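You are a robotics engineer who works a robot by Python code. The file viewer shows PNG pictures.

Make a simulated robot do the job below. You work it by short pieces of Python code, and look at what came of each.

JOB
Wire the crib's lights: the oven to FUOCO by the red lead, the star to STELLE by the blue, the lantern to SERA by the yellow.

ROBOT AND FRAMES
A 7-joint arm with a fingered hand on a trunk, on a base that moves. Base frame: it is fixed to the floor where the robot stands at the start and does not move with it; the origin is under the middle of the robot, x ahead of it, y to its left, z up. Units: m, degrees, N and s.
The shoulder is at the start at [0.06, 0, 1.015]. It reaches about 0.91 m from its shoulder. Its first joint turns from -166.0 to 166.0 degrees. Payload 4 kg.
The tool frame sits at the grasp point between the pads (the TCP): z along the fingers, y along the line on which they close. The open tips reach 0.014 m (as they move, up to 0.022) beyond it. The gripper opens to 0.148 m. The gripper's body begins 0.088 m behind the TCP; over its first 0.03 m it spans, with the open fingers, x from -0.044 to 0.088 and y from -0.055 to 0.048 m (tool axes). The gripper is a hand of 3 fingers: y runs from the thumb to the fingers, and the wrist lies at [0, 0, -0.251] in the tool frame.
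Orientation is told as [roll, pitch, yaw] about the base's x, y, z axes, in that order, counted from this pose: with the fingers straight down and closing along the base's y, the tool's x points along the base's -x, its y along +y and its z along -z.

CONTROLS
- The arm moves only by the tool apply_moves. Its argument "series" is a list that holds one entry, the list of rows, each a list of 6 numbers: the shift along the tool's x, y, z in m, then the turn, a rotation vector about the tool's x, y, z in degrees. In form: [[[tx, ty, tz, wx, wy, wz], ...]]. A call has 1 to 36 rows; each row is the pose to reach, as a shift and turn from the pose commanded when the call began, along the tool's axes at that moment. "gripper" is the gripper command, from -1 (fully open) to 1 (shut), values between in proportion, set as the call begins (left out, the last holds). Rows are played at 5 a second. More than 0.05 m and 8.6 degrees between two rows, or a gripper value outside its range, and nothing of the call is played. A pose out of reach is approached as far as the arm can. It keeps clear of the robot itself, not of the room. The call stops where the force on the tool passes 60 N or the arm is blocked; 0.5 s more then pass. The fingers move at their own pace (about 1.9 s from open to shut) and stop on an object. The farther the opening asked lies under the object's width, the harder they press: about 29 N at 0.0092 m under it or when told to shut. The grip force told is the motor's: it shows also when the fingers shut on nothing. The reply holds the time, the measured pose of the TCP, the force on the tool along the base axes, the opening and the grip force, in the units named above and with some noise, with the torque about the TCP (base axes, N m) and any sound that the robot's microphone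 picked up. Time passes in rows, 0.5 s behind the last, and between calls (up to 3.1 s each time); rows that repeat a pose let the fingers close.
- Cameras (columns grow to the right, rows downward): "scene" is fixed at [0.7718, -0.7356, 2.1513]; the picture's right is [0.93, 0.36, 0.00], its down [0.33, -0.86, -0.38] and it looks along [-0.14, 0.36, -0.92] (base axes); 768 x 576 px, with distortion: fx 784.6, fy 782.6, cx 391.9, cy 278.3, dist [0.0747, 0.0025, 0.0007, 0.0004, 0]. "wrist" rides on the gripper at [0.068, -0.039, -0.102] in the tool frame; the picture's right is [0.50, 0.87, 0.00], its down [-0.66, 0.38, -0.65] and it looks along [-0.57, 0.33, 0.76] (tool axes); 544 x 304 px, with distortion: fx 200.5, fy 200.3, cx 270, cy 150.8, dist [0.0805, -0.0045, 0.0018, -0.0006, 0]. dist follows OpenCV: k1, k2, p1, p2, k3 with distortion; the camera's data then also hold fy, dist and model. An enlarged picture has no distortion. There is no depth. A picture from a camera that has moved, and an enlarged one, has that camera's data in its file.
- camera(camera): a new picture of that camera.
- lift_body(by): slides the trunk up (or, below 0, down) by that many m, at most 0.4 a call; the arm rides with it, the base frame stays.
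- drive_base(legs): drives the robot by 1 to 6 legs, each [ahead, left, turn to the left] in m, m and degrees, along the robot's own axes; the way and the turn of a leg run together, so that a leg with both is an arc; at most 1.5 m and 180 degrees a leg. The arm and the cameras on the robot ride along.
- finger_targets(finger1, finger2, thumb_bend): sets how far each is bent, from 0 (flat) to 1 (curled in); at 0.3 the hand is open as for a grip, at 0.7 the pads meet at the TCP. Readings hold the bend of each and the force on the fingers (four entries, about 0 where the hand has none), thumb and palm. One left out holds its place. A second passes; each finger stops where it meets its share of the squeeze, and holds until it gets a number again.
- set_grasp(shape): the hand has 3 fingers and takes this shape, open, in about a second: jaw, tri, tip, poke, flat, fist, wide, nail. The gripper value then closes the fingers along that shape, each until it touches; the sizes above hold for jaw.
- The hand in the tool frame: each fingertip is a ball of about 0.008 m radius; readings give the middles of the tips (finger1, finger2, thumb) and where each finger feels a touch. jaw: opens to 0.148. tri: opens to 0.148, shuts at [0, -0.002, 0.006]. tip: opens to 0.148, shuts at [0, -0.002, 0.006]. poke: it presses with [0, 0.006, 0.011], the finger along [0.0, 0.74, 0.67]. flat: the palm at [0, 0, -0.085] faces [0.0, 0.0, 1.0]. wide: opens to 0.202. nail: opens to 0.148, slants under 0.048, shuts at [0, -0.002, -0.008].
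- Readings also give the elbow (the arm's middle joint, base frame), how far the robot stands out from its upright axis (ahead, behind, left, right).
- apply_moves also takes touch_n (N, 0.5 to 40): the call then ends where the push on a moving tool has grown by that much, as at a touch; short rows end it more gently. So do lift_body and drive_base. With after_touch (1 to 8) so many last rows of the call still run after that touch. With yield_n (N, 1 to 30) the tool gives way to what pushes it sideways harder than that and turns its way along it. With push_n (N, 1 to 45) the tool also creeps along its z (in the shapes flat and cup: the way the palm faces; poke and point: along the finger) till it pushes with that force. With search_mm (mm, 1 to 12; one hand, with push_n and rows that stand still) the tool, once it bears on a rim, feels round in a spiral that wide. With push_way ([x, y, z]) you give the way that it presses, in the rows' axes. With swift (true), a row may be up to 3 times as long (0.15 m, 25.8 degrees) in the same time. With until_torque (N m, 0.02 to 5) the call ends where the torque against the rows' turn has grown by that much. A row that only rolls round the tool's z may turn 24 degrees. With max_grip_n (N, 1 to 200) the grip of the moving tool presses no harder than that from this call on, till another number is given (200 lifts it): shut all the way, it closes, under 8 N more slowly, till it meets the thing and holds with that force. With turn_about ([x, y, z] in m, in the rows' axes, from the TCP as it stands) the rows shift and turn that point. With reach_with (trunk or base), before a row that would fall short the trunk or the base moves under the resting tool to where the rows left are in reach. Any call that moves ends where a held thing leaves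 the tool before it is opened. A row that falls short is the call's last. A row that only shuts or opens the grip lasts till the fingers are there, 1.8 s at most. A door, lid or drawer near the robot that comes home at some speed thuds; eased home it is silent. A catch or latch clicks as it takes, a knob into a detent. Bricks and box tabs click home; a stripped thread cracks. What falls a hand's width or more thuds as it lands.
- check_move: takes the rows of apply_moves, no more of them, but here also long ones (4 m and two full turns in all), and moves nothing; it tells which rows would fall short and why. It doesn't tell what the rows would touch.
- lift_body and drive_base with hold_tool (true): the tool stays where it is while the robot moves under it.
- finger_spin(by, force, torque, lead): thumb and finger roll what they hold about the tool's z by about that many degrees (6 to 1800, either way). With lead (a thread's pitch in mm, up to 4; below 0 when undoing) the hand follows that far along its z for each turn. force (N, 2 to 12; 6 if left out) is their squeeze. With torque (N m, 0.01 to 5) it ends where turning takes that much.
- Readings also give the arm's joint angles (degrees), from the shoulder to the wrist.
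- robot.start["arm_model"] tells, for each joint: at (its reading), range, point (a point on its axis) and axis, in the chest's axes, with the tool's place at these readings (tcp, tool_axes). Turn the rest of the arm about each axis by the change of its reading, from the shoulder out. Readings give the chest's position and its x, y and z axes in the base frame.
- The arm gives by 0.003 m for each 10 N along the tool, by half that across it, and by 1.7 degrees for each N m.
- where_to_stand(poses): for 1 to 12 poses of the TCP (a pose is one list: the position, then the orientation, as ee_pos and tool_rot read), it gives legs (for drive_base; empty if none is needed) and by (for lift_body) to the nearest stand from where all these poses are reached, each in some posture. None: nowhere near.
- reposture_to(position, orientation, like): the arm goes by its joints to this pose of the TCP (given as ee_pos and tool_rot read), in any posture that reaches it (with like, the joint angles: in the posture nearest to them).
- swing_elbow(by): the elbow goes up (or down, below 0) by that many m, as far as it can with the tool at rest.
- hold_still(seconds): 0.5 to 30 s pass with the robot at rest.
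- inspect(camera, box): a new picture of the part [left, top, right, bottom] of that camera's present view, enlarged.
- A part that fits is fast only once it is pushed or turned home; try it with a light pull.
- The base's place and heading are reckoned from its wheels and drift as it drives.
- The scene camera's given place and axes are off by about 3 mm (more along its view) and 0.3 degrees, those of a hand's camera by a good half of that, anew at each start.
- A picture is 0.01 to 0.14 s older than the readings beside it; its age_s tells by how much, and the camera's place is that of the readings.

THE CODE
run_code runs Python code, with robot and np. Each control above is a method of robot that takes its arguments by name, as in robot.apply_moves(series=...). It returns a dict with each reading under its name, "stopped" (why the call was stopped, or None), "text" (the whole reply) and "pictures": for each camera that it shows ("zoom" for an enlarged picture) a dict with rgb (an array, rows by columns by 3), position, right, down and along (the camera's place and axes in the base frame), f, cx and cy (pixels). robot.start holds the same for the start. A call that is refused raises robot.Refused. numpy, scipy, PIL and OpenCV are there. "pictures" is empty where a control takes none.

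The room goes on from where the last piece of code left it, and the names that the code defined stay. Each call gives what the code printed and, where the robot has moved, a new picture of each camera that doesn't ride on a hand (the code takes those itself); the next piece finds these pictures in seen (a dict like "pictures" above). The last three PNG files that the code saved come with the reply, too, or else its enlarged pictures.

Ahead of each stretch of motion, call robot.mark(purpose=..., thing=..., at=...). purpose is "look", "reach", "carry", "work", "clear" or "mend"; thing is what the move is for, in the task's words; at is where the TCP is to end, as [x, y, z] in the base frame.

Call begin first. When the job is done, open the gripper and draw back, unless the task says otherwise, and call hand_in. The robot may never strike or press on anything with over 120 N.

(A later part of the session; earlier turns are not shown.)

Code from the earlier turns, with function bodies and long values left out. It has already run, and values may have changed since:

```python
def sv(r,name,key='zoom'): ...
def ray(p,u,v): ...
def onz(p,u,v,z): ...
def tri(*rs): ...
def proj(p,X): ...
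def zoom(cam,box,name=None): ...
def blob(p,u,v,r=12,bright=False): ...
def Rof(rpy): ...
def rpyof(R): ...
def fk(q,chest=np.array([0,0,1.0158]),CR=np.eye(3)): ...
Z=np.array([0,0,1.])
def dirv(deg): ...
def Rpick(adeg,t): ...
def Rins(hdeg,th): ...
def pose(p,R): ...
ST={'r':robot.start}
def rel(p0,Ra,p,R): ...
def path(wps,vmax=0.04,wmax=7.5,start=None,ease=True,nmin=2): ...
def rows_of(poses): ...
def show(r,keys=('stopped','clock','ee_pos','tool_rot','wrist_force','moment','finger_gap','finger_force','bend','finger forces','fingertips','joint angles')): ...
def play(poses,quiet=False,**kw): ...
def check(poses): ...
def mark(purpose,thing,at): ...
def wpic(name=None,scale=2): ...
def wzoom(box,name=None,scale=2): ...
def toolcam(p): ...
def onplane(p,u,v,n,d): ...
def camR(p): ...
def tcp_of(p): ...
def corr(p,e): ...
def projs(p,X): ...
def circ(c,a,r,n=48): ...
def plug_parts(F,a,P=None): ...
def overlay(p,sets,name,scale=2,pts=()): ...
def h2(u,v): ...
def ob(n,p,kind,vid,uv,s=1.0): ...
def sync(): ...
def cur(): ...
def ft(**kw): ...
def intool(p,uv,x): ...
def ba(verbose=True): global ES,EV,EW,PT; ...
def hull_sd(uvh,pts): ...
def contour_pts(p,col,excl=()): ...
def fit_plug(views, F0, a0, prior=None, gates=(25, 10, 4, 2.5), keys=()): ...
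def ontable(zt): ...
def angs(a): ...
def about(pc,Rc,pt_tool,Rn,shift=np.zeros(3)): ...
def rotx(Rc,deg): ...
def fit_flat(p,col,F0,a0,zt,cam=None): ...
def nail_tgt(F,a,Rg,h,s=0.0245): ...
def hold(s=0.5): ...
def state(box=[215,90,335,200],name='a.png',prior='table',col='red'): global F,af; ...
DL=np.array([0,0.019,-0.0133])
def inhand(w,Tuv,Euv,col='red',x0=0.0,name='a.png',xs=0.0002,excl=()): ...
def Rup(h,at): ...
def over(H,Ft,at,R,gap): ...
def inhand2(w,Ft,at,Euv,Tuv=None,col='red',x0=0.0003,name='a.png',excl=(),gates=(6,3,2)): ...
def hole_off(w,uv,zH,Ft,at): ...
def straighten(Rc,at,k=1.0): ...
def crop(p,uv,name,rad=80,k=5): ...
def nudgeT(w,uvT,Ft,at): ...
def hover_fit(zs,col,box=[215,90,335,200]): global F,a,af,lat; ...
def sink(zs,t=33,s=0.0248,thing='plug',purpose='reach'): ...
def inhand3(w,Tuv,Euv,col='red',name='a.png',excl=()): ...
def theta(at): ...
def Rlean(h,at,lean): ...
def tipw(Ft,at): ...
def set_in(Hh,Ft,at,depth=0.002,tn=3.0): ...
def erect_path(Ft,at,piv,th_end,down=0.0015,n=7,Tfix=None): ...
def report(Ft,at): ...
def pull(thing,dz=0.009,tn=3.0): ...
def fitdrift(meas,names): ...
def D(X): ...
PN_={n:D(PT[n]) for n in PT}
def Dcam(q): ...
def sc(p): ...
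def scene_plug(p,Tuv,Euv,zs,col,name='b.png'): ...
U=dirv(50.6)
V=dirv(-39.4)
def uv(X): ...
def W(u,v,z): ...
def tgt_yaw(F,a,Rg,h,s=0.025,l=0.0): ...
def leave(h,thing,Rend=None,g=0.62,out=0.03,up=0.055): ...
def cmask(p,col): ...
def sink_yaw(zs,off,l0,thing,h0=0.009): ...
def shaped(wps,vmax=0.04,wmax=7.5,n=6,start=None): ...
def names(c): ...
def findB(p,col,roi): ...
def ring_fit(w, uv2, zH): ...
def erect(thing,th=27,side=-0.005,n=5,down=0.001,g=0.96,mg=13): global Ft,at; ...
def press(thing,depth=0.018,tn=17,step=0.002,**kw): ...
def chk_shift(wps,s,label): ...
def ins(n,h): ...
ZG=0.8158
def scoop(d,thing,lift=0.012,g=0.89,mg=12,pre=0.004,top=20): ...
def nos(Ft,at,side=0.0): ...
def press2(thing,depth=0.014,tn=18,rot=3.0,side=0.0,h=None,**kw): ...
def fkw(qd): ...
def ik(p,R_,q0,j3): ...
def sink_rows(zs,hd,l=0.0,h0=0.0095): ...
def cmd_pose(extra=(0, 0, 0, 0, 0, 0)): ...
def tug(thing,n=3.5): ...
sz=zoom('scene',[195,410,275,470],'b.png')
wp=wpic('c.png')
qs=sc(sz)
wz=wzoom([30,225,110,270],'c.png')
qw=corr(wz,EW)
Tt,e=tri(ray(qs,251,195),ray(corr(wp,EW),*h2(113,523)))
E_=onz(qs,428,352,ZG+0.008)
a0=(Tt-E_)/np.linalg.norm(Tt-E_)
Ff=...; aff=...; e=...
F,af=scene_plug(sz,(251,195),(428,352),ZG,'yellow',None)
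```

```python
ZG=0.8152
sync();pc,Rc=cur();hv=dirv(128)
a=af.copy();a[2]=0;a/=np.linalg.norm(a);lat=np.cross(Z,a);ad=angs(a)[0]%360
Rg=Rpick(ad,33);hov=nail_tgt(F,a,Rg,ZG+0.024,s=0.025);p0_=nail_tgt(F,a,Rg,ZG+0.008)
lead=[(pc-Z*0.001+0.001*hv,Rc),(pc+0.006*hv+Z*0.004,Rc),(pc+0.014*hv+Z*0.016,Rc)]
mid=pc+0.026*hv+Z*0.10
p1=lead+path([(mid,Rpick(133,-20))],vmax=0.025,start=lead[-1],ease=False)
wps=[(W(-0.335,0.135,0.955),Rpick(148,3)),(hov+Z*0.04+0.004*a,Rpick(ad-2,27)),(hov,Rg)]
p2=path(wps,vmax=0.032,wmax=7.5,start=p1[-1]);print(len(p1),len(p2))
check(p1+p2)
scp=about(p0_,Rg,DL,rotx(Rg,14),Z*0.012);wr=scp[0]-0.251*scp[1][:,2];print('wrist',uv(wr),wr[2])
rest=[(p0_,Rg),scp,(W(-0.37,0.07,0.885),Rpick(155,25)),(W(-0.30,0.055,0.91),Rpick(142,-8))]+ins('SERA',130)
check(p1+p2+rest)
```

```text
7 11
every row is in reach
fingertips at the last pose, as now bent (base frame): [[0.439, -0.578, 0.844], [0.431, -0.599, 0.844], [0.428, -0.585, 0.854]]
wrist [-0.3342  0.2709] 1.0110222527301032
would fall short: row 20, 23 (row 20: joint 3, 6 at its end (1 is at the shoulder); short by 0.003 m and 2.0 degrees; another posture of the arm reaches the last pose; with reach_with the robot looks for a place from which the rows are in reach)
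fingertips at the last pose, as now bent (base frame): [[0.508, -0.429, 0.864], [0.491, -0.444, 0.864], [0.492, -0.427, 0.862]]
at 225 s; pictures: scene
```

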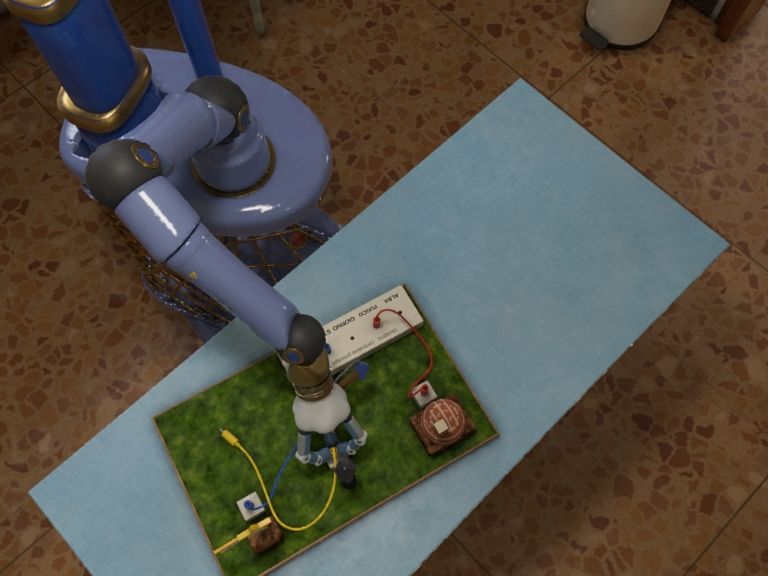

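```python
def chk(pp,label):
    t=robot.check_move(series=[rows_of(pp)])['text'];print(label,len(pp),':',t.split('\n')[0][:210]);return t.startswith('every row')
base=p1[2::2]+p2[1::2]+[p2[-1],(p0_,Rg)]
for k in (8,10,12,14):
    chk(base+[about(p0_,Rg,DL,rotx(Rg,k*f),Z*0.012*f) for f in (0.5,1)],'scoop %d'%k)
scp=about(p0_,Rg,DL,rotx(Rg,10),Z*0.012)
for h in (110,120,130,140):
    i1,i2=ins('SERA',h)
    car=path([(W(-0.37,0.07,0.885),Rpick(155,25)),(W(-0.30,0.055,0.91),Rpick((h+155)/2,-8)),(i1[0]+Z*0.02-0.012*U,Rpick(h+2,-29)),i1],vmax=0.033,start=scp)
    chk(base+[scp]+car+[i2],'SERA %d'%h)
x0=np.array(ST['r']['joint angles'])
for nm,(p,R_) in (('scoop14',about(p0_,Rg,DL,rotx(Rg,14),Z*0.012)),('SERA hover',ins('SERA',130)[0]),('SERA end',ins('SERA',130)[1])):
    print(nm);x=x0.copy()
    for j3 in (-147,-125,-100,-80):
        x,e=ik(p,R_,x,j3);print('  ',np.round(x),np.round(fkw(x)[2],3),round(e,2))
```

```text
scoop 8 12 : every row is in reach
scoop 10 12 : every row is in reach
scoop 12 12 : every row is in reach
scoop 14 12 : would fall short: row 12 (row 12: joint 3, 6 at its end (1 is at the shoulder); short by 0.003 m and 2.0 degrees; another posture of the arm reaches the last pose; with reach_with the robot looks for a place fr
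SERA 110 27 : every row is in reach
SERA 120 26 : every row is in reach
SERA 130 25 : every row is in reach
SERA 140 25 : every row is in reach
scoop14
   [-119.  -80. -147.   26.  -56.  120.  -32.] [ 0.393 -0.396  1.046] 0.0
   [-116.  -83. -125.   26.  -77.  124.  -30.] [ 0.384 -0.403  1.036] 0.0
   [-113.  -88. -100.   26. -101.  130.  -29.] [ 0.379 -0.406  1.02 ] 0.0
   [-113.  -93.  -80.   26. -123.  134.  -32.] [ 0.379 -0.406  1.006] 0.0
SERA hover
   [-101.  -12. -147.  138.  -95.    7.   94.] [ 0.251 -0.205  1.339] 0.0
   [ -81.  -17. -125.  138.  -94.   14.   91.] [ 0.225 -0.231  1.332] 0.0
   [ -64.  -36. -100.  138.  -97.   35.   86.] [ 0.155 -0.308  1.285] 0.0
   [ -64.  -79.  -80.  138. -107.   80.   75.] [ 0.098 -0.422  1.084] 0.0
SERA end
   [-102.  -17. -147.  134.  -67.   10.   66.] [ 0.258 -0.231  1.329] 0.0
   [ -83.  -23. -125.  134.  -80.   19.   76.] [ 0.223 -0.265  1.317] 0.0
   [ -67.  -45. -100.  134.  -92.   44.   79.] [ 0.148 -0.349  1.248] 0.0
   [ -67.  -86.  -80.  134. -106.   86.   71.] [ 0.112 -0.433  1.044] 0.0
at 225 s; pictures: scene
```

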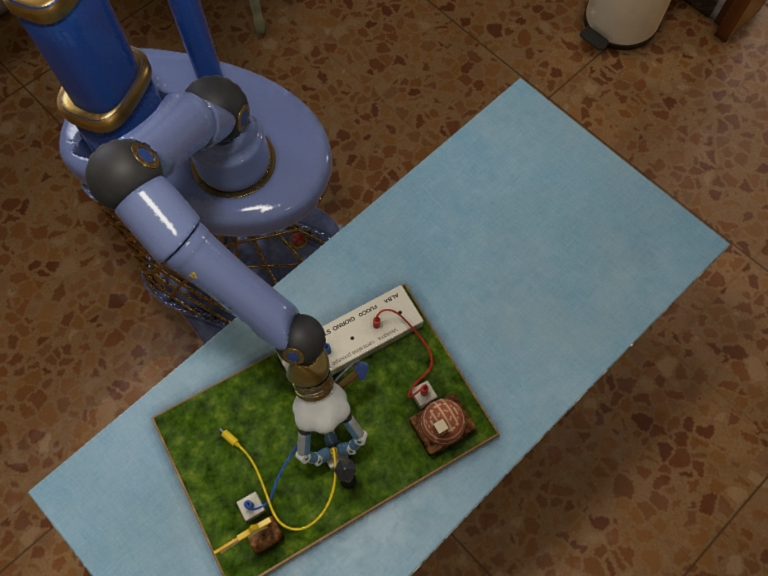

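```python
import inspect as _i
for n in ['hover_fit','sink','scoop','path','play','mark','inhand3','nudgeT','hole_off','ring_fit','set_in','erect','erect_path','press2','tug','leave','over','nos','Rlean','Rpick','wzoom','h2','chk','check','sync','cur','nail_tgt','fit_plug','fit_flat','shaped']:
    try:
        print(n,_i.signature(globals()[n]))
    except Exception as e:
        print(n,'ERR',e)
print(len(p1), np.round(p1,3) if len(p1)<40 else '')
print([ (np.round(a,4)) for a,b in wps])
print(cur())
zoom('scene',[220,290,460,560],'b.png')
```

```text
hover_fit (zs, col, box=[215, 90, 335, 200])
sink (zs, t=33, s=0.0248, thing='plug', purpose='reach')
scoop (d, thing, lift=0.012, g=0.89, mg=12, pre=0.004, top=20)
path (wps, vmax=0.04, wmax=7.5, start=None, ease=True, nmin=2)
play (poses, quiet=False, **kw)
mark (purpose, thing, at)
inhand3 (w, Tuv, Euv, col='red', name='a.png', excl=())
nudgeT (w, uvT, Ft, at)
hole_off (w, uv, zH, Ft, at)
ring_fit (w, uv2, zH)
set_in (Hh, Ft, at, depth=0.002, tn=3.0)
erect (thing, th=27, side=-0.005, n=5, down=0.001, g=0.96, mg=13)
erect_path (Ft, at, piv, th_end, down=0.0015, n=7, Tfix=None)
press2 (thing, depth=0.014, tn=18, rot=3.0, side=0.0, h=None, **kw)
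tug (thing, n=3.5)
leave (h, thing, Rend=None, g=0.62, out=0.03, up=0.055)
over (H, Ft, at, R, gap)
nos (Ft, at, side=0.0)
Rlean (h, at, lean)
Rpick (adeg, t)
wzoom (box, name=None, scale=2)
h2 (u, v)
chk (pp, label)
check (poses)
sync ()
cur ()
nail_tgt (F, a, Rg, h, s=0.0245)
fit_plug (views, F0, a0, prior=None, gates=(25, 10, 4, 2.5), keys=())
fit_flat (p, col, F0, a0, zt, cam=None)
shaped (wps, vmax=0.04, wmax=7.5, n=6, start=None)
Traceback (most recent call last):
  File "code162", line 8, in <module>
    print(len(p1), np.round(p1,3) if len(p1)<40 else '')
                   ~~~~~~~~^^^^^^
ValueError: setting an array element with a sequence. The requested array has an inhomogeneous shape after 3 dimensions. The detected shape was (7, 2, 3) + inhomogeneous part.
at 225 s; pictures: none, as the robot has not moved
```

```python
for a,b in p1: print(np.round(a,4))
print([ (np.round(a,4)) for a,b in wps])
print(cur())
print(F,a if 'a' in globals() else None,hov,ZG)
zoom('scene',[220,290,460,560],'b.png')
```

```text
[ 0.6005 -0.5478  0.8474]
[ 0.5975 -0.5439  0.8524]
[ 0.5925 -0.5375  0.8644]
[ 0.5907 -0.5352  0.8855]
[ 0.5888 -0.5328  0.9065]
[ 0.587  -0.5304  0.9275]
[ 0.5851 -0.5281  0.9484]
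[array([ 0.4932, -0.5606,  0.955 ]), array([ 0.4215, -0.5848,  0.8782]), array([ 0.4253, -0.5861,  0.8382])]
(array([ 0.6011, -0.5486,  0.8484]), array([[ 0.7841,  0.5329,  0.3181],
       [ 0.6205, -0.6824, -0.3864],
       [ 0.0111,  0.5004, -0.8657]]))
[ 0.4141 -0.5823  0.8223] [ 0.5851 -0.5281  0.9484] [ 0.4253 -0.5861  0.8382] 0.8152
at 225 s; pictures: b.png
```

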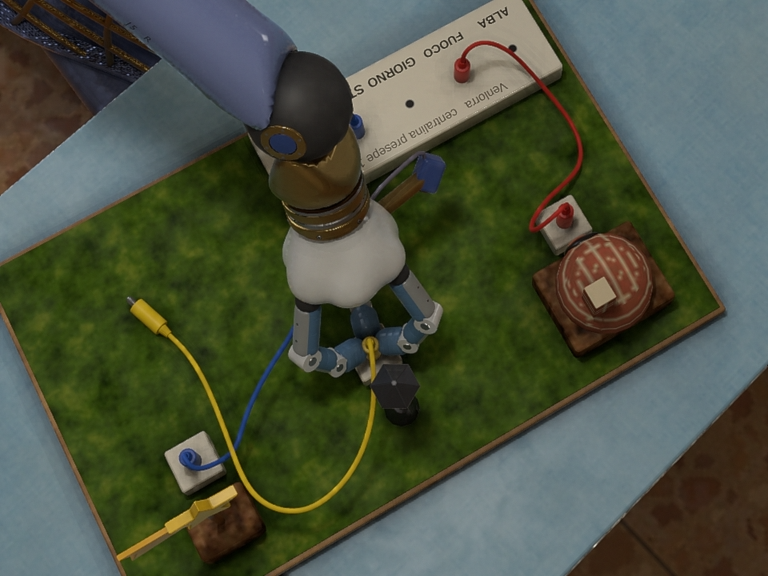

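```python
mark('clear','yellow plug at the lantern',p1[-1][0])
r=play(p1,gripper=0.64);sync()
print(r['stopped'])
if r['stopped'] is None:
    pp=path(wps,vmax=0.032)
    chk(pp,'to hover')
p=zoom('scene',[220,290,460,560],'b.png')
```

```text
{'stopped': None, 'clock': 227.0, 'ee_pos': [0.5872, -0.5266, 0.9529], 'tool_rot': [20.3, -0.1, -137.1], 'wrist_force': [0.0, -0.8, 0.2], 'moment': [0.02, 0.01, 0.04], 'finger_gap': 0.0265, 'finger_force': 0.0, 'bend': [0.68, 0.68, 0.56], 'finger forces': [0.1, 0.0, 0.1, 0.0, 0.0, 0.0], 'fingertips': [[0.0186, 0.01, -0.0074], [-0.0181, 0.0102, -0.0073], [0.0007, -0.0216, -0.0096]], 'joint angles': [-85.5, -43.6, -108.8, 94.4, -55.3, 57.2, 36.8]}
["joints allow a turn about the tool's z of: [150.0, -210.0]"]
None
to hover 11 : every row is in reach
at 227 s; pictures: scene, b.png
```

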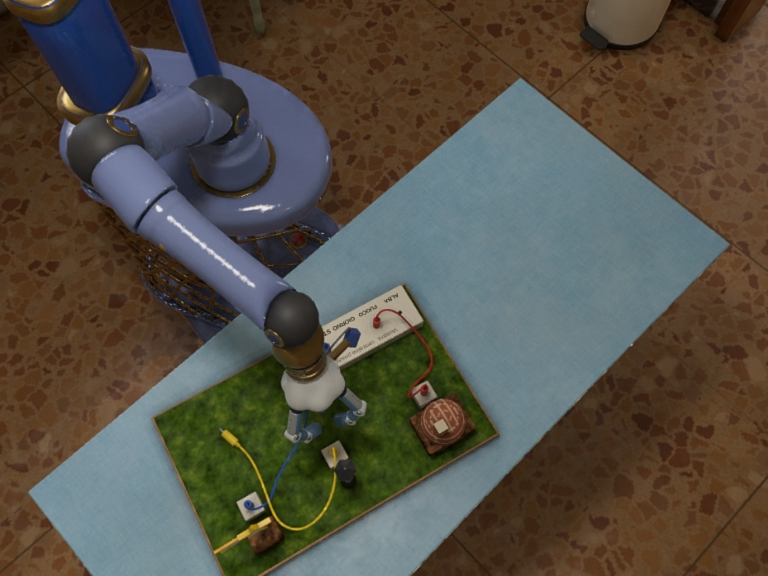

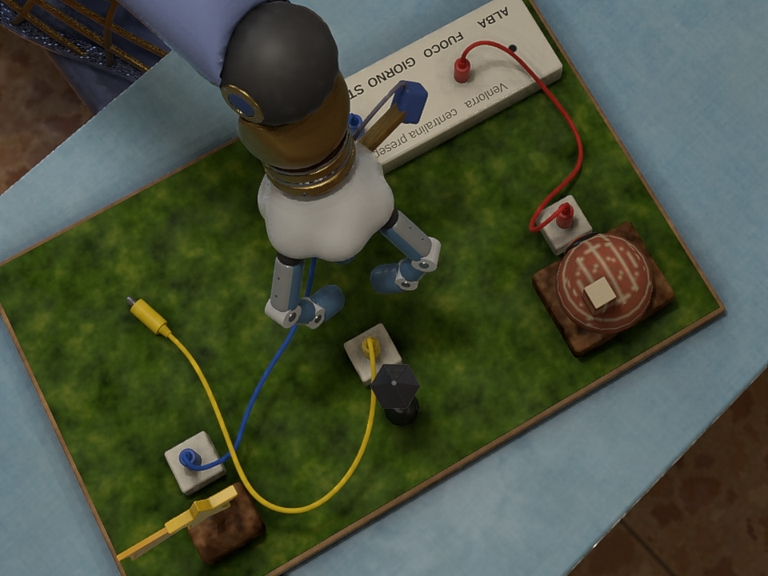

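```python
mark('reach','free plug of the yellow lead',hov)
r=play(pp);sync()
w=hover_fit(ZG,'yellow')
```

```text
{'stopped': None, 'clock': 229.7, 'ee_pos': [0.4265, -0.5856, 0.8361], 'tool_rot': [-32.8, 0.0, -108.9], 'wrist_force': [0.0, 0.1, 0.7], 'moment': [0.01, 0.01, -0.03], 'finger_gap': 0.0266, 'finger_force': 0.0, 'bend': [0.68, 0.68, 0.56], 'finger forces': [0.0, 0.0, 0.0, 0.0, 0.0, 0.0], 'fingertips': [[0.0186, 0.01, -0.0074], [-0.0181, 0.0102, -0.0073], [0.0007, -0.0216, -0.0096]], 'joint angles': [-102.2, -71.1, -125.1, 53.8, -62.1, 107.3, -16.4]}
["joints allow a turn about the tool's z of: [190.0, -150.0]"]
tcp [ 0.4247 -0.5848  0.8346] [ -32.8944    0.1375 -108.8762]
F [ 0.4139 -0.5801  0.8217] (161.2, 0.0) [(187, 0.84)]
fingers ax,lat,h -0.024264699419555228 0.0007186586853711979 0.020056094751730313
at 230 s; pictures: scene, a.png
```

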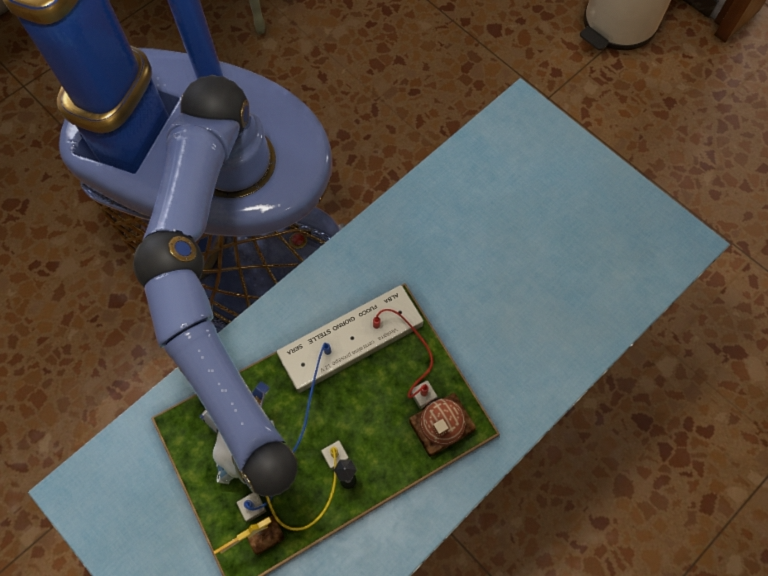

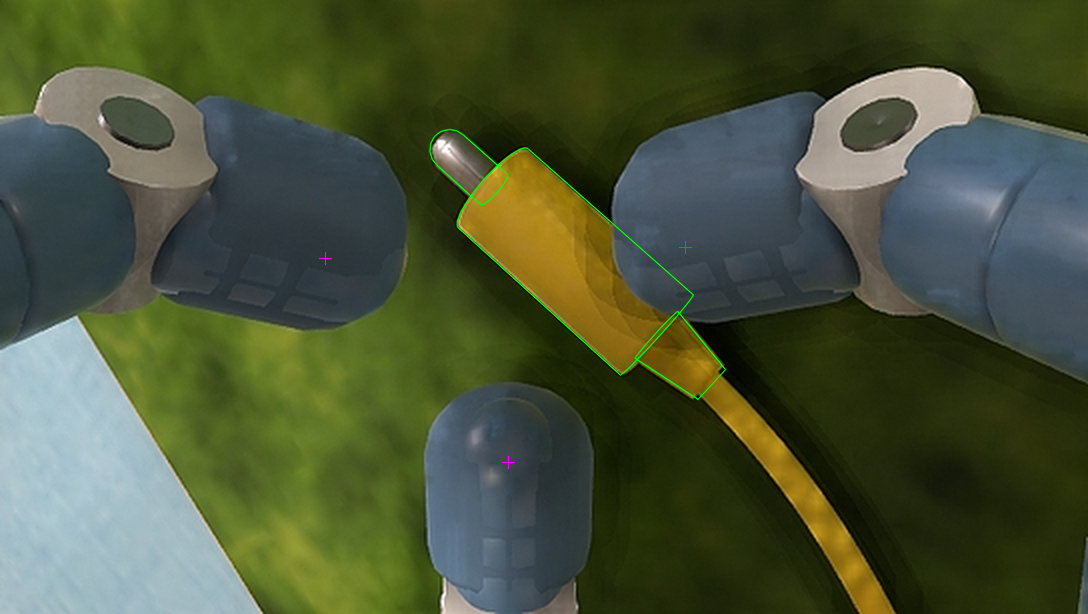

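```python
zoom('scene',[270,275,430,400],'b.png')
r=sink(ZG,thing='free plug of the yellow lead',s=0.025)
w=hover_fit(ZG,'yellow')
```

```text
{'stopped': "stopped in row 6: the force on the tool changed by as much as was asked; the commanded pose now lies on the row's line, as far along as the tool got", 'clock': 231.5, 'ee_pos': [0.4268, -0.585, 0.8248], 'tool_rot': [-33.1, -0.4, -108.8], 'wrist_force': [0.2, 0.4, 2.7], 'moment': [0.0, -0.02, 0.01], 'finger_gap': 0.0269, 'finger_force': 0.1, 'bend': [0.68, 0.68, 0.56], 'finger forces': [1.5, 0.8, 0.0, 0.0, 0.1, 0.0], 'fingertips': [[0.0172, 0.01, -0.0076], [-0.0181, 0.0102, -0.0073], [0.0007, -0.0216, -0.0096]], 'joint angles': [-102.6, -72.3, -125.5, 53.7, -62.7, 106.4, -15.8]}
['touch: [[0.0193, 0.0158, -0.0015], [-0.0189, 0.016, -0.0009], -]', "joints allow a turn about the tool's z of: [190.0, -160.0]", "stopped in row 6: the force on the tool changed by as much as was asked; the commanded pose now lies on the row's line, as far along as the tool got"]
tcp [ 0.4267 -0.5857  0.8241] [ -33.1187   -0.2943 -108.9687]
F [ 0.4139 -0.5821  0.8217] (161.1, 0.0) [(225, 1.01)]
fingers ax,lat,h -0.025750157626362062 -0.00023035314205184843 0.009594735150460942
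at 231 s; pictures: scene, b.png, a.png
```

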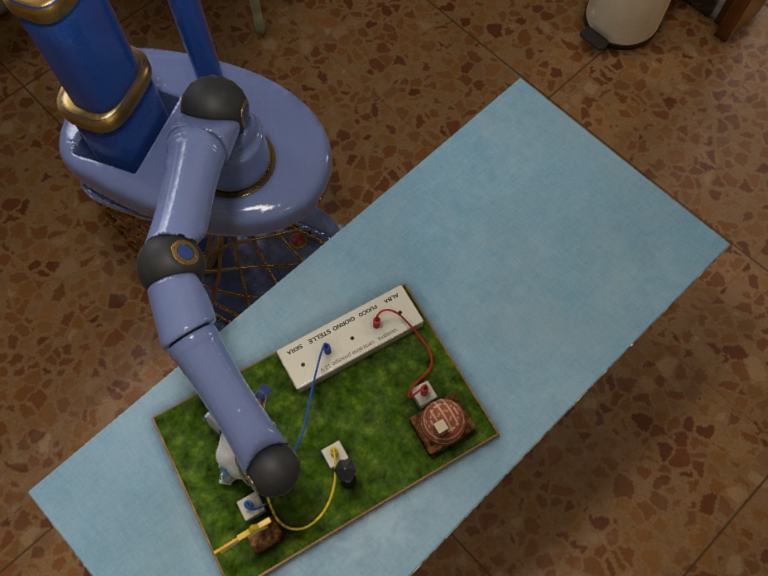

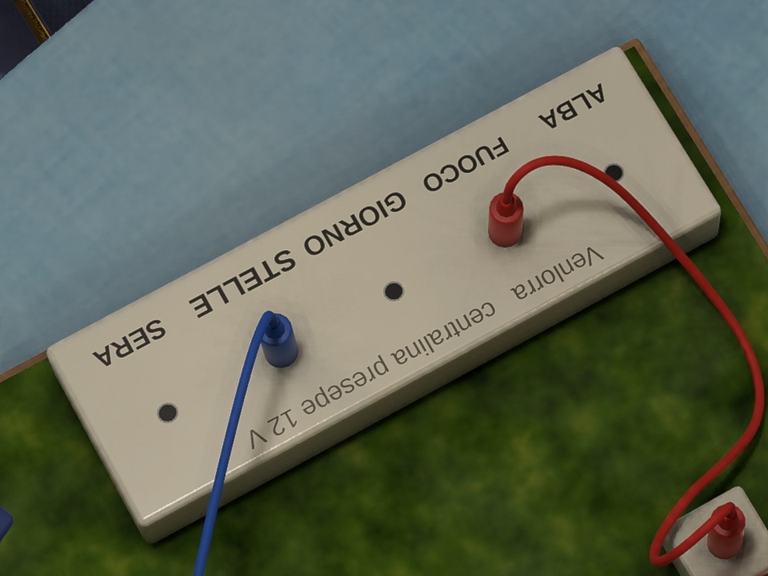

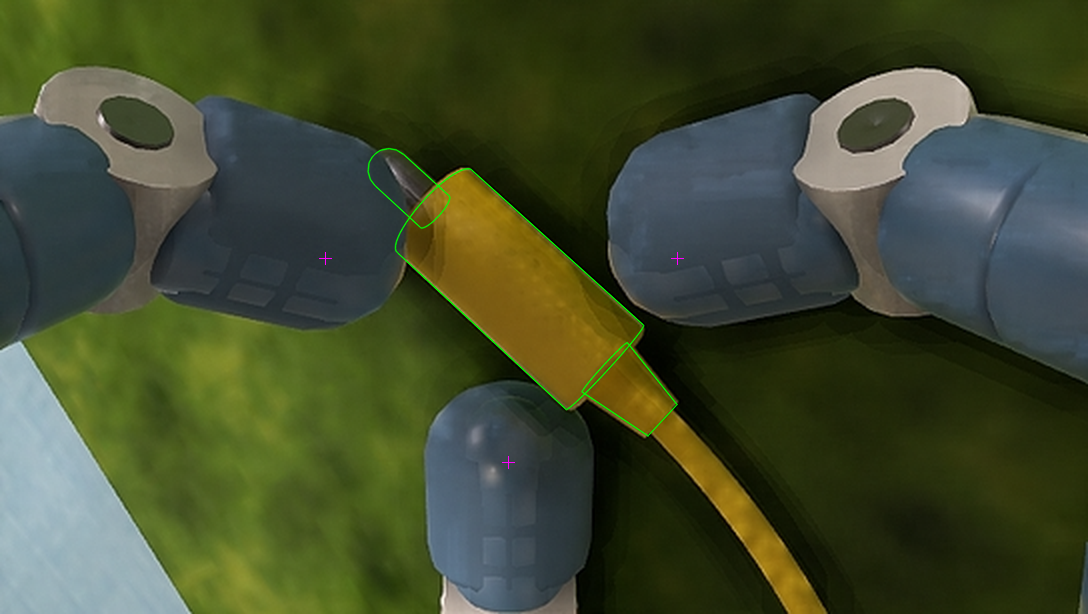

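```python
d=a*0.0007+lat*0.0002
for top in (14,12,10,8):
    try:
        r=scoop(d,'free plug of the yellow lead',top=top);print('top',top);break
    except AssertionError as e:
        print(top,e)
sync()
w=wzoom([215,90,335,200],'a.png')
```

```text
14 would fall short: row 8, 9 (row 8: joint 3, 6 at its end (1 is at the shoulder); short by 0.004 m and 2.0 degrees; another posture of the arm reaches the last pose; with reach_with the robot looks for a place from which the rows are in reach)
fingertips at the last pose, as now bent (base frame): [[0.444, -0.573, 0.839], [0.432, -0.607, 0.839], [0.419, -0.583, 0.863]]
wrist [-0.334   0.2656] 1.0180203378877815
{'stopped': None, 'clock': 233.8, 'ee_pos': [0.4253, -0.5857, 0.8393], 'tool_rot': [-44.8, -0.2, -108.7], 'wrist_force': [0.3, -0.6, -0.5], 'moment': [-0.02, -0.01, -0.03], 'finger_gap': 0.0124, 'finger_force': 12.4, 'bend': [0.72, 0.73, 0.61], 'finger forces': [10.6, 9.8, 0.1, 0.0, 3.7, 0.0], 'fingertips': [[0.0131, 0.0049, -0.0093], [-0.012, 0.0053, -0.0093], [0.0004, -0.0116, -0.011]], 'joint angles': [-116.4, -75.2, -146.8, 35.3, -53.4, 115.2, -27.9]}
['touch: [[0.0055, 0.0068, -0.0045], [-0.0047, 0.0064, -0.0035], [-0.0003, -0.0041, -0.0032]]', "joints allow a turn about the tool's z of: [0.0, 0.0]"]
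top 12
at 234 s; pictures: scene, a.png
```

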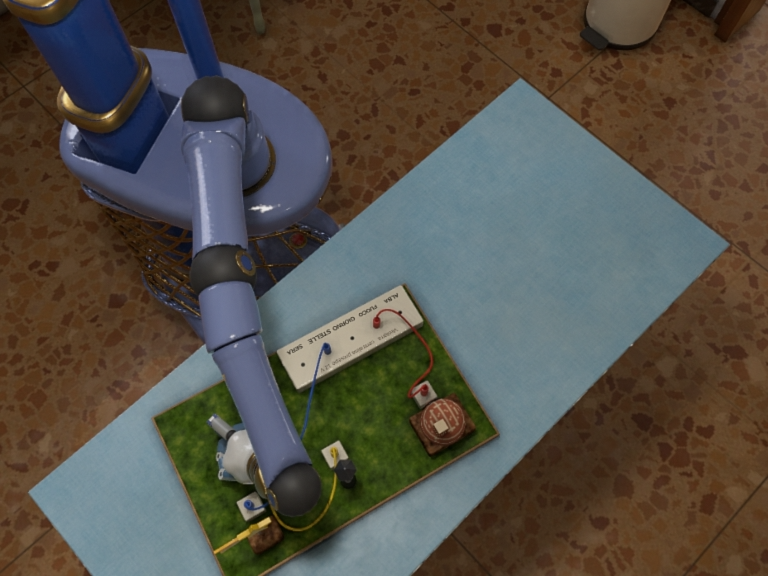

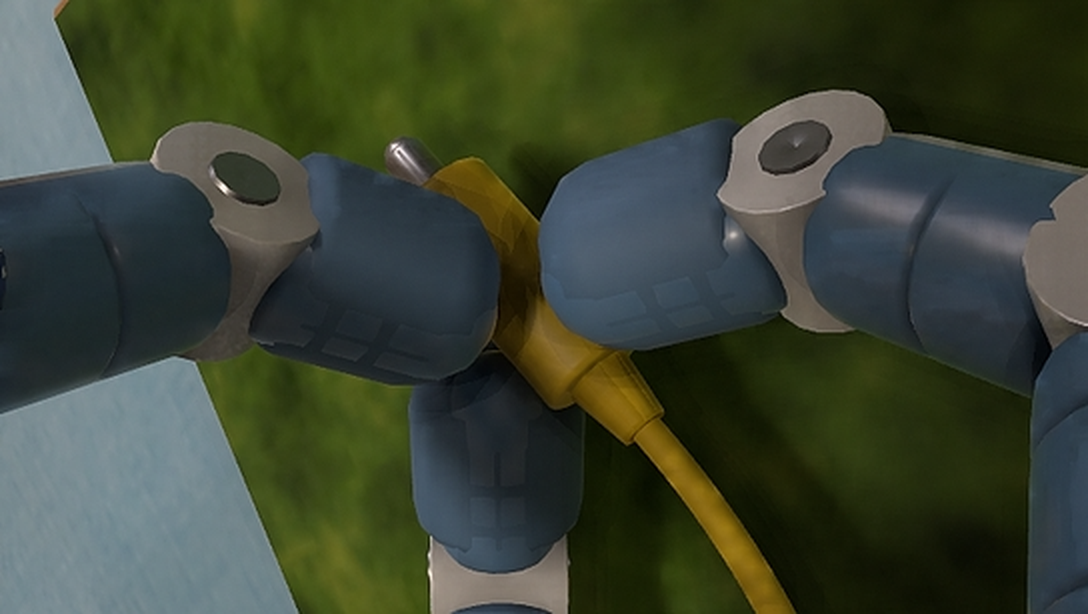

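```python
Ft,at=inhand3(w,h2(402,154),h2(645,428),'yellow')
print(Ft,at)
H=np.array(PN_['SERA']);print(H,uv(H))
for h in (120,125,130,135):
    Ri=Rlean(h,nos(Ft,at),14); hovS=over(H,Ft,at,Ri,0.010)
    wp=[(W(-0.37,0.07,0.885),Rpick(155,25)),(W(-0.30,0.055,0.91),Rpick(142,-8)),(hovS+Z*0.02-0.012*U,Rpick(h+2,-29)),(hovS,Ri)]
    pp=path(wp,vmax=0.033)
    print(h,hovS,uv(hovS),rpyof(Ri));chk(pp,'carry')
```

```text
keys [ 0.0003 -0.0151  0.0162] [ 0.0003  0.0168 -0.0142] 0.04403317070924113 theta 46.42510197667979
fit [ 0.0009 -0.0098  0.0099] [ 0.0221 -0.7404  0.6718] [(98, 0.78)] theta 47.77765540771917 side 1.2655189831718834
  s 0.0218 x 0.0051 n -0.0004
  s 0.0211 x -0.0051 n -0.0009
  s 0.013 x -0.0009 n 0.0059
[ 0.0009 -0.0098  0.0099] [ 0.0221 -0.7404  0.6718]
[ 0.4945 -0.4324  0.8444] [-0.2351  0.0546]
120 [ 0.496  -0.4373  0.8778] [-0.2379  0.0589] [  33.7777    0.     -150.    ]
carry 14 : every row is in reach
125 [ 0.4964 -0.4371  0.8778] [-0.2375  0.0592] [  33.7777    0.     -145.    ]
carry 14 : every row is in reach
130 [ 0.4968 -0.4369  0.8778] [-0.2371  0.0594] [  33.7777    0.     -140.    ]
carry 13 : every row is in reach
135 [ 0.4972 -0.4367  0.8778] [-0.2367  0.0595] [  33.7777    0.     -135.    ]
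carry 13 : would fall short: row 13 (row 13: joint 3 at its end (1 is at the shoulder); short by 0.005 m and 1.0 degrees; another posture of the arm reaches the last pose; with reach_with the robot looks for a place from
at 234 s; pictures: scene, a.png
```

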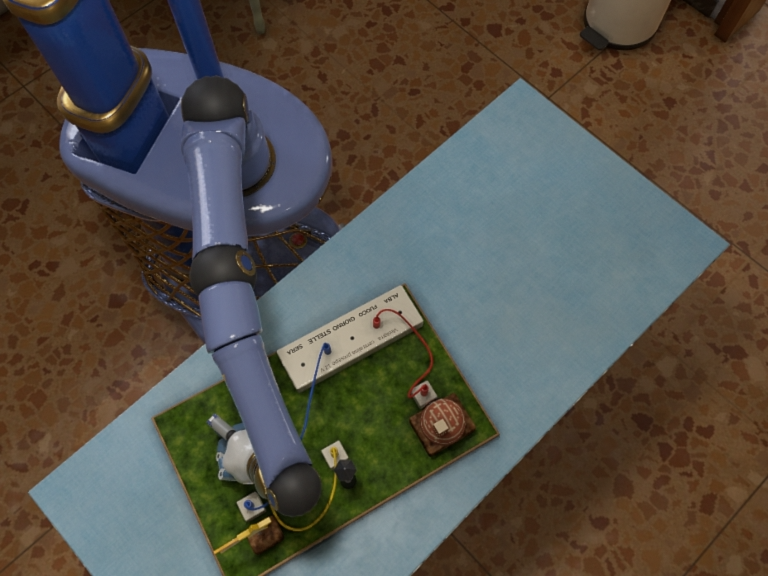

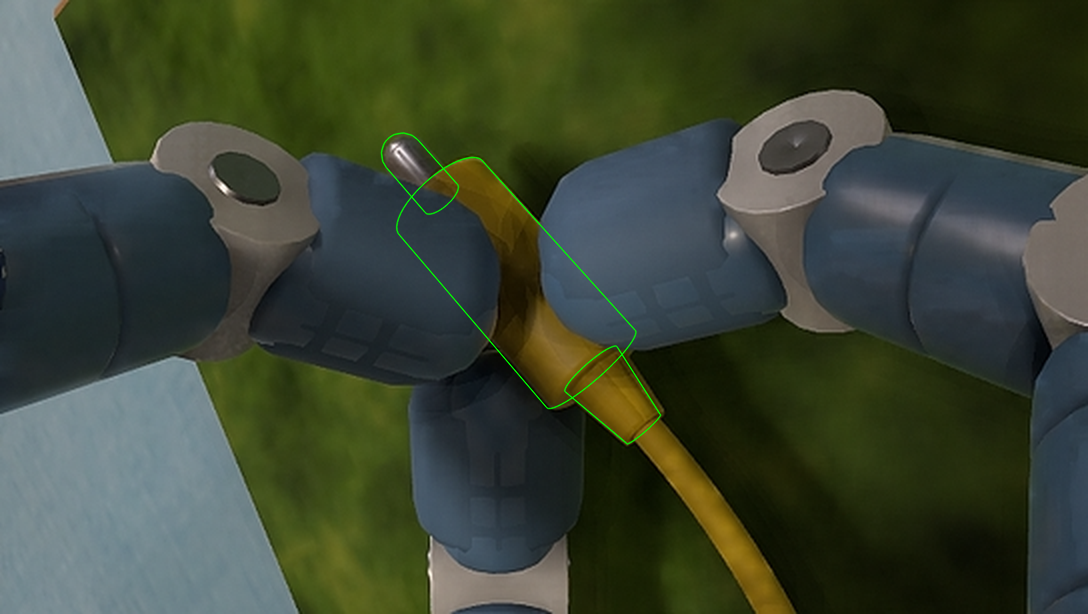

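```python
print('U',np.degrees(np.arctan2(U[1],U[0])),'V',np.degrees(np.arctan2(V[1],V[0])))
for h in (110,115,120,125):
    Ri=Rlean(h,nos(Ft,at),14); hovS=over(H,Ft,at,Ri,0.010)
    wp=[(W(-0.37,0.07,0.885),Rpick(155,25)),(W(-0.30,0.055,0.91),Rpick(142,-8)),(hovS+Z*0.02-0.012*U,Rpick(h+2,-29)),(hovS,Ri)]
    pp=path(wp,vmax=0.033)
    ex=[(hovS-Z*0.006,Ri),(hovS-Z*0.012,Ri),(np.r_[H[:2],H[2]+0.020],Rpick(h,-31)),(np.r_[H[:2],H[2]+0.018],Rpick(h,-27)),(np.r_[H[:2],H[2]+0.010],Rpick(h,-27))]
    chk(pp+ex,'h%d'%h)
    Rf=Rpick(h,-27);pf=np.r_[H[:2],H[2]+0.012]
    for nm,t in (('knuckle1',(0.038,0.02,-0.022)),('mid1',(0.05,0.03,-0.06)),('cam',(0.068,-0.039,-0.102)),('wrist',(0,0,-0.251))):
        X=pf+Rf@np.array(t);print('   ',nm,np.round(uv(X),3),round(X[2],3))
print(uv(np.array(PN_['STELLE'])))
```

```text
U 50.6 V -39.4
h110 20 : every row is in reach
    knuckle1 [-0.206  0.081] 0.885
    mid1 [-0.192  0.08 ] 0.923
    cam [-0.135  0.02 ] 0.93
    wrist [-0.177 -0.043] 1.08
h115 20 : every row is in reach
    knuckle1 [-0.204  0.078] 0.885
    mid1 [-0.19   0.076] 0.923
    cam [-0.139  0.011] 0.93
    wrist [-0.186 -0.048] 1.08
h120 19 : every row is in reach
    knuckle1 [-0.202  0.075] 0.885
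    mid1 [-0.188  0.072] 0.923
    cam [-0.143  0.003] 0.93
    wrist [-0.195 -0.052] 1.08
h125 19 : every row is in reach
    knuckle1 [-0.201  0.072] 0.885
    mid1 [-0.187  0.068] 0.923
    cam [-0.148 -0.005] 0.93
    wrist [-0.204 -0.055] 1.08
[-0.1871  0.0545]
at 234 s; pictures: scene
```

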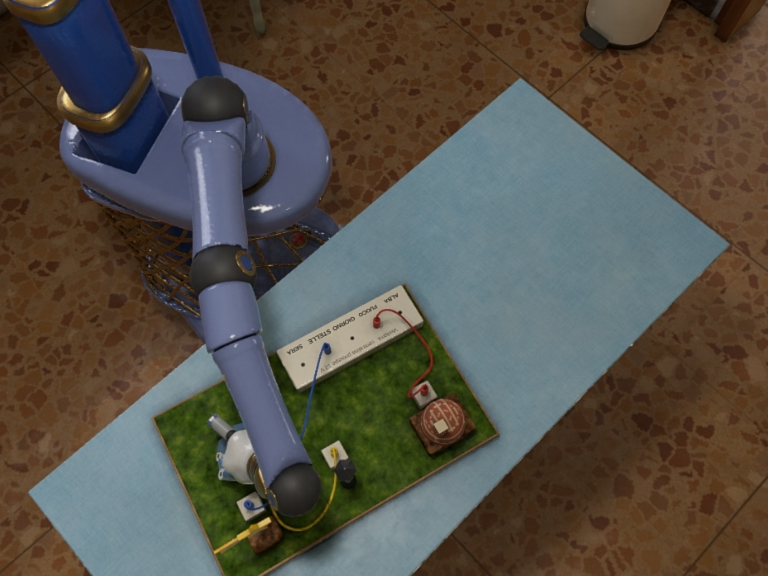

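```python
h=118
Ri=Rlean(h,nos(Ft,at),14); hovS=over(H,Ft,at,Ri,0.010)
wp=[(W(-0.37,0.07,0.885),Rpick(153,25)),(W(-0.305,0.055,0.905),Rpick(137,-8)),(hovS+Z*0.014-0.016*U,Rpick(h+2,-29)),(hovS,Ri)]
pp=path(wp,vmax=0.033)
t=robot.check_move(series=[rows_of(pp)])['text'];print(t)
assert t.startswith('every row is in reach')
mark('carry','yellow plug to SERA',hovS)
r=play(pp);sync()
w0=wzoom([215,90,335,200],'a.png'); w=wzoom([225,95,285,140],'c.png')
```

```text
every row is in reach
fingertips at the last pose, as now bent (base frame): [[0.509, -0.431, 0.889], [0.487, -0.443, 0.889], [0.491, -0.424, 0.882]]
{'stopped': None, 'clock': 237.1, 'ee_pos': [0.497, -0.4367, 0.8774], 'tool_rot': [33.6, -0.3, -152.4], 'wrist_force': [-0.6, 0.2, 0.6], 'moment': [0.0, -0.02, -0.03], 'finger_gap': 0.0113, 'finger_force': 11.4, 'bend': [0.72, 0.73, 0.91], 'finger forces': [10.3, 9.8, 0.0, 0.0, 5.4, 0.1], 'fingertips': [[0.012, 0.0057, -0.0089], [-0.0107, 0.0057, -0.0086], [0.0005, -0.0088, -0.0119]], 'joint angles': [-96.9, -14.1, -136.0, 137.3, -91.5, 20.6, 104.8]}
['touch: [[0.006, 0.0068, -0.0043], [-0.0059, 0.0066, -0.0039], [0.0002, -0.003, -0.0055]]', "joints allow a turn about the tool's z of: [70.0, -270.0]"]
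at 237 s; pictures: scene, a.png, c.png
```

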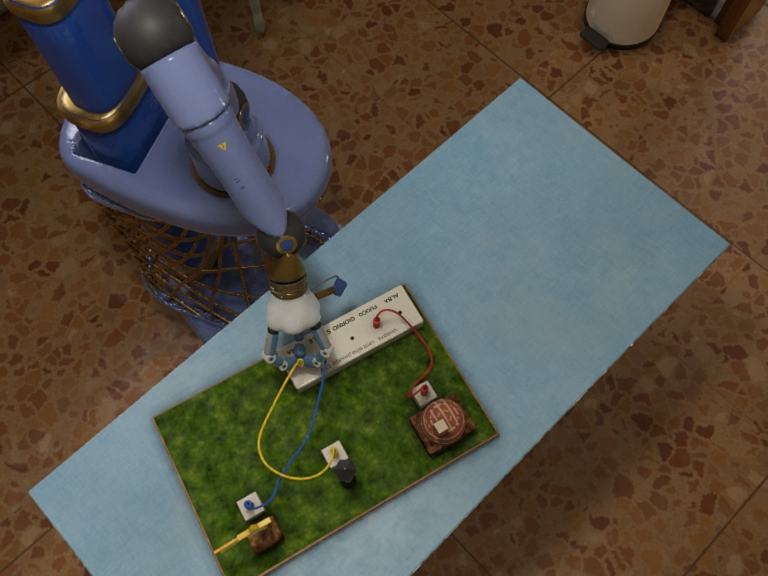

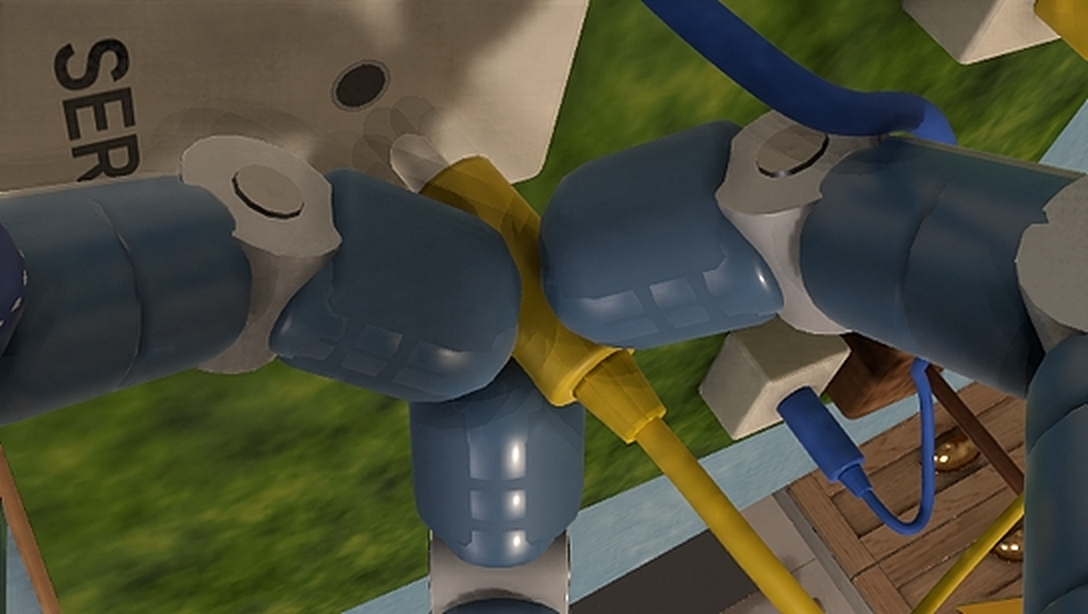

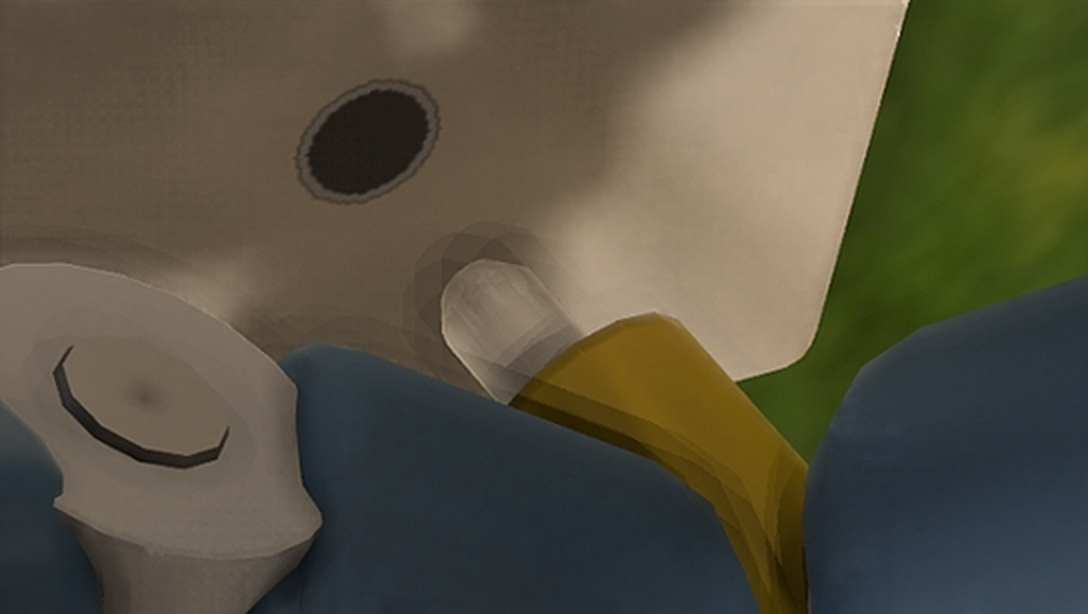

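```python
Ft,at=inhand3(w0,h2(411,156),h2(648,428),'yellow')
Ft,at=nudgeT(w,h2(491,310),Ft,at)
print(ring_fit(w,(367,141),H[2]))
Hh,Tw,aw=hole_off(w,h2(367,141),H[2],Ft,at)
print(Hh,Tw,aw,Hh-H)
```

```text
keys [ 0.0004 -0.0139  0.0165] [ 0.0004  0.0172 -0.0141] 0.04365858304034593 theta 45.47520439284872
fit [ 0.0006 -0.0086  0.011 ] [-0.0009 -0.7224  0.6915] [(103, 0.77)] theta 46.249895114224664 side -0.053110390775508026
  s 0.0217 x 0.0054 n 0.0004
  s 0.0213 x -0.0065 n 0.0002
  s 0.0155 x -0.0004 n 0.008
(array([ 0.4956, -0.433 ,  0.8444]), np.float64(0.0032587319362349957), np.float64(5.983785128871775e-05))
hole [ 0.4956 -0.4328  0.8444] tip [ 0.4956 -0.4348  0.8532] d [ 0.      0.0019 -0.0088] axis [-0.1029  0.193  -0.9758] tilt 12.633449765236302
[ 0.4956 -0.4328  0.8444] [ 0.4956 -0.4348  0.8532] [-0.1029  0.193  -0.9758] [ 0.0011 -0.0005  0.    ]
at 237 s; pictures: a.png
```

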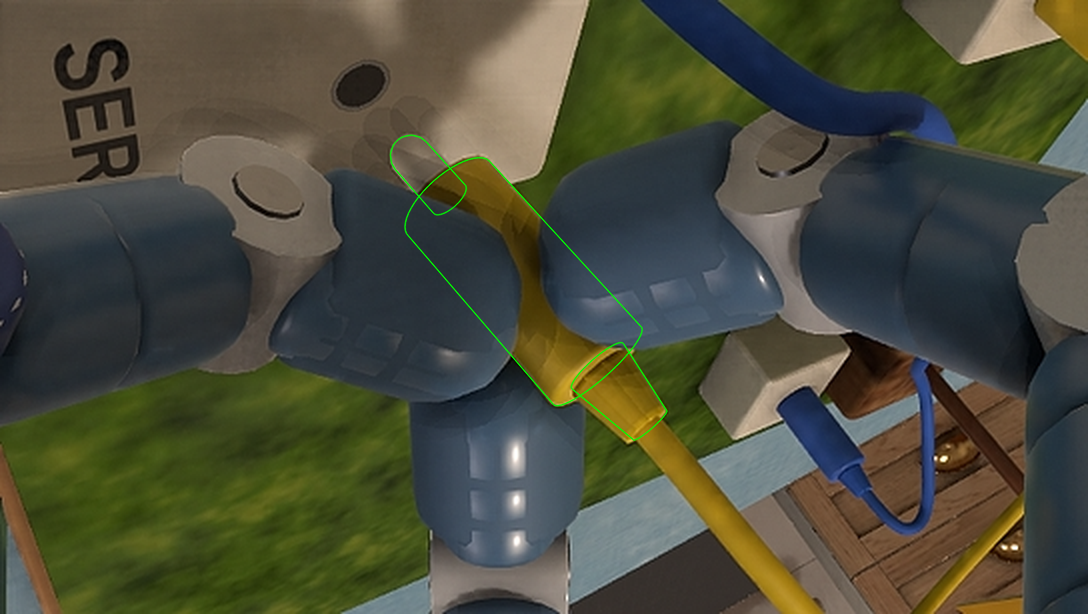

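```python
pp=set_in(Hh,Ft,at,depth=0.0025)
mark('carry','yellow plug into SERA',pp[-1][0])
r=play(pp,touch_n=3);sync()
w0=wzoom([215,90,335,200],'a.png'); w=wzoom([225,95,285,140],'c.png')
print(tipw(Ft,at)-Hh)
```

```text
{'stopped': 'stopped in row 6: the held thing left the tool; the commanded pose is now the measured one', 'clock': 239.0, 'ee_pos': [0.4979, -0.4362, 0.8669], 'tool_rot': [33.6, -0.3, -152.4], 'wrist_force': [0.7, 0.5, -0.1], 'moment': [0.02, -0.04, -0.01], 'finger_gap': 0.0089, 'finger_force': 0.0, 'bend': [0.72, 0.72, 0.61], 'finger forces': [2.3, 2.3, 0.0, 0.0, 0.0, 0.1], 'fingertips': [[0.012, 0.0061, -0.0068], [-0.0121, 0.0067, -0.0065], [-0.0003, -0.0118, -0.0077]], 'joint angles': [-89.5, -19.0, -127.1, 137.8, -97.6, 25.7, 109.2]}
['touch: [[0.0061, 0.0083, -0.003], [-0.0062, 0.0084, -0.005], -]', "joints allow a turn about the tool's z of: [60.0, -280.0]", 'stopped in row 6: the held thing left the tool; the commanded pose is now the measured one']
[ 0.0011 -0.0016 -0.0007]
at 239 s; pictures: scene, a.png, c.png
```

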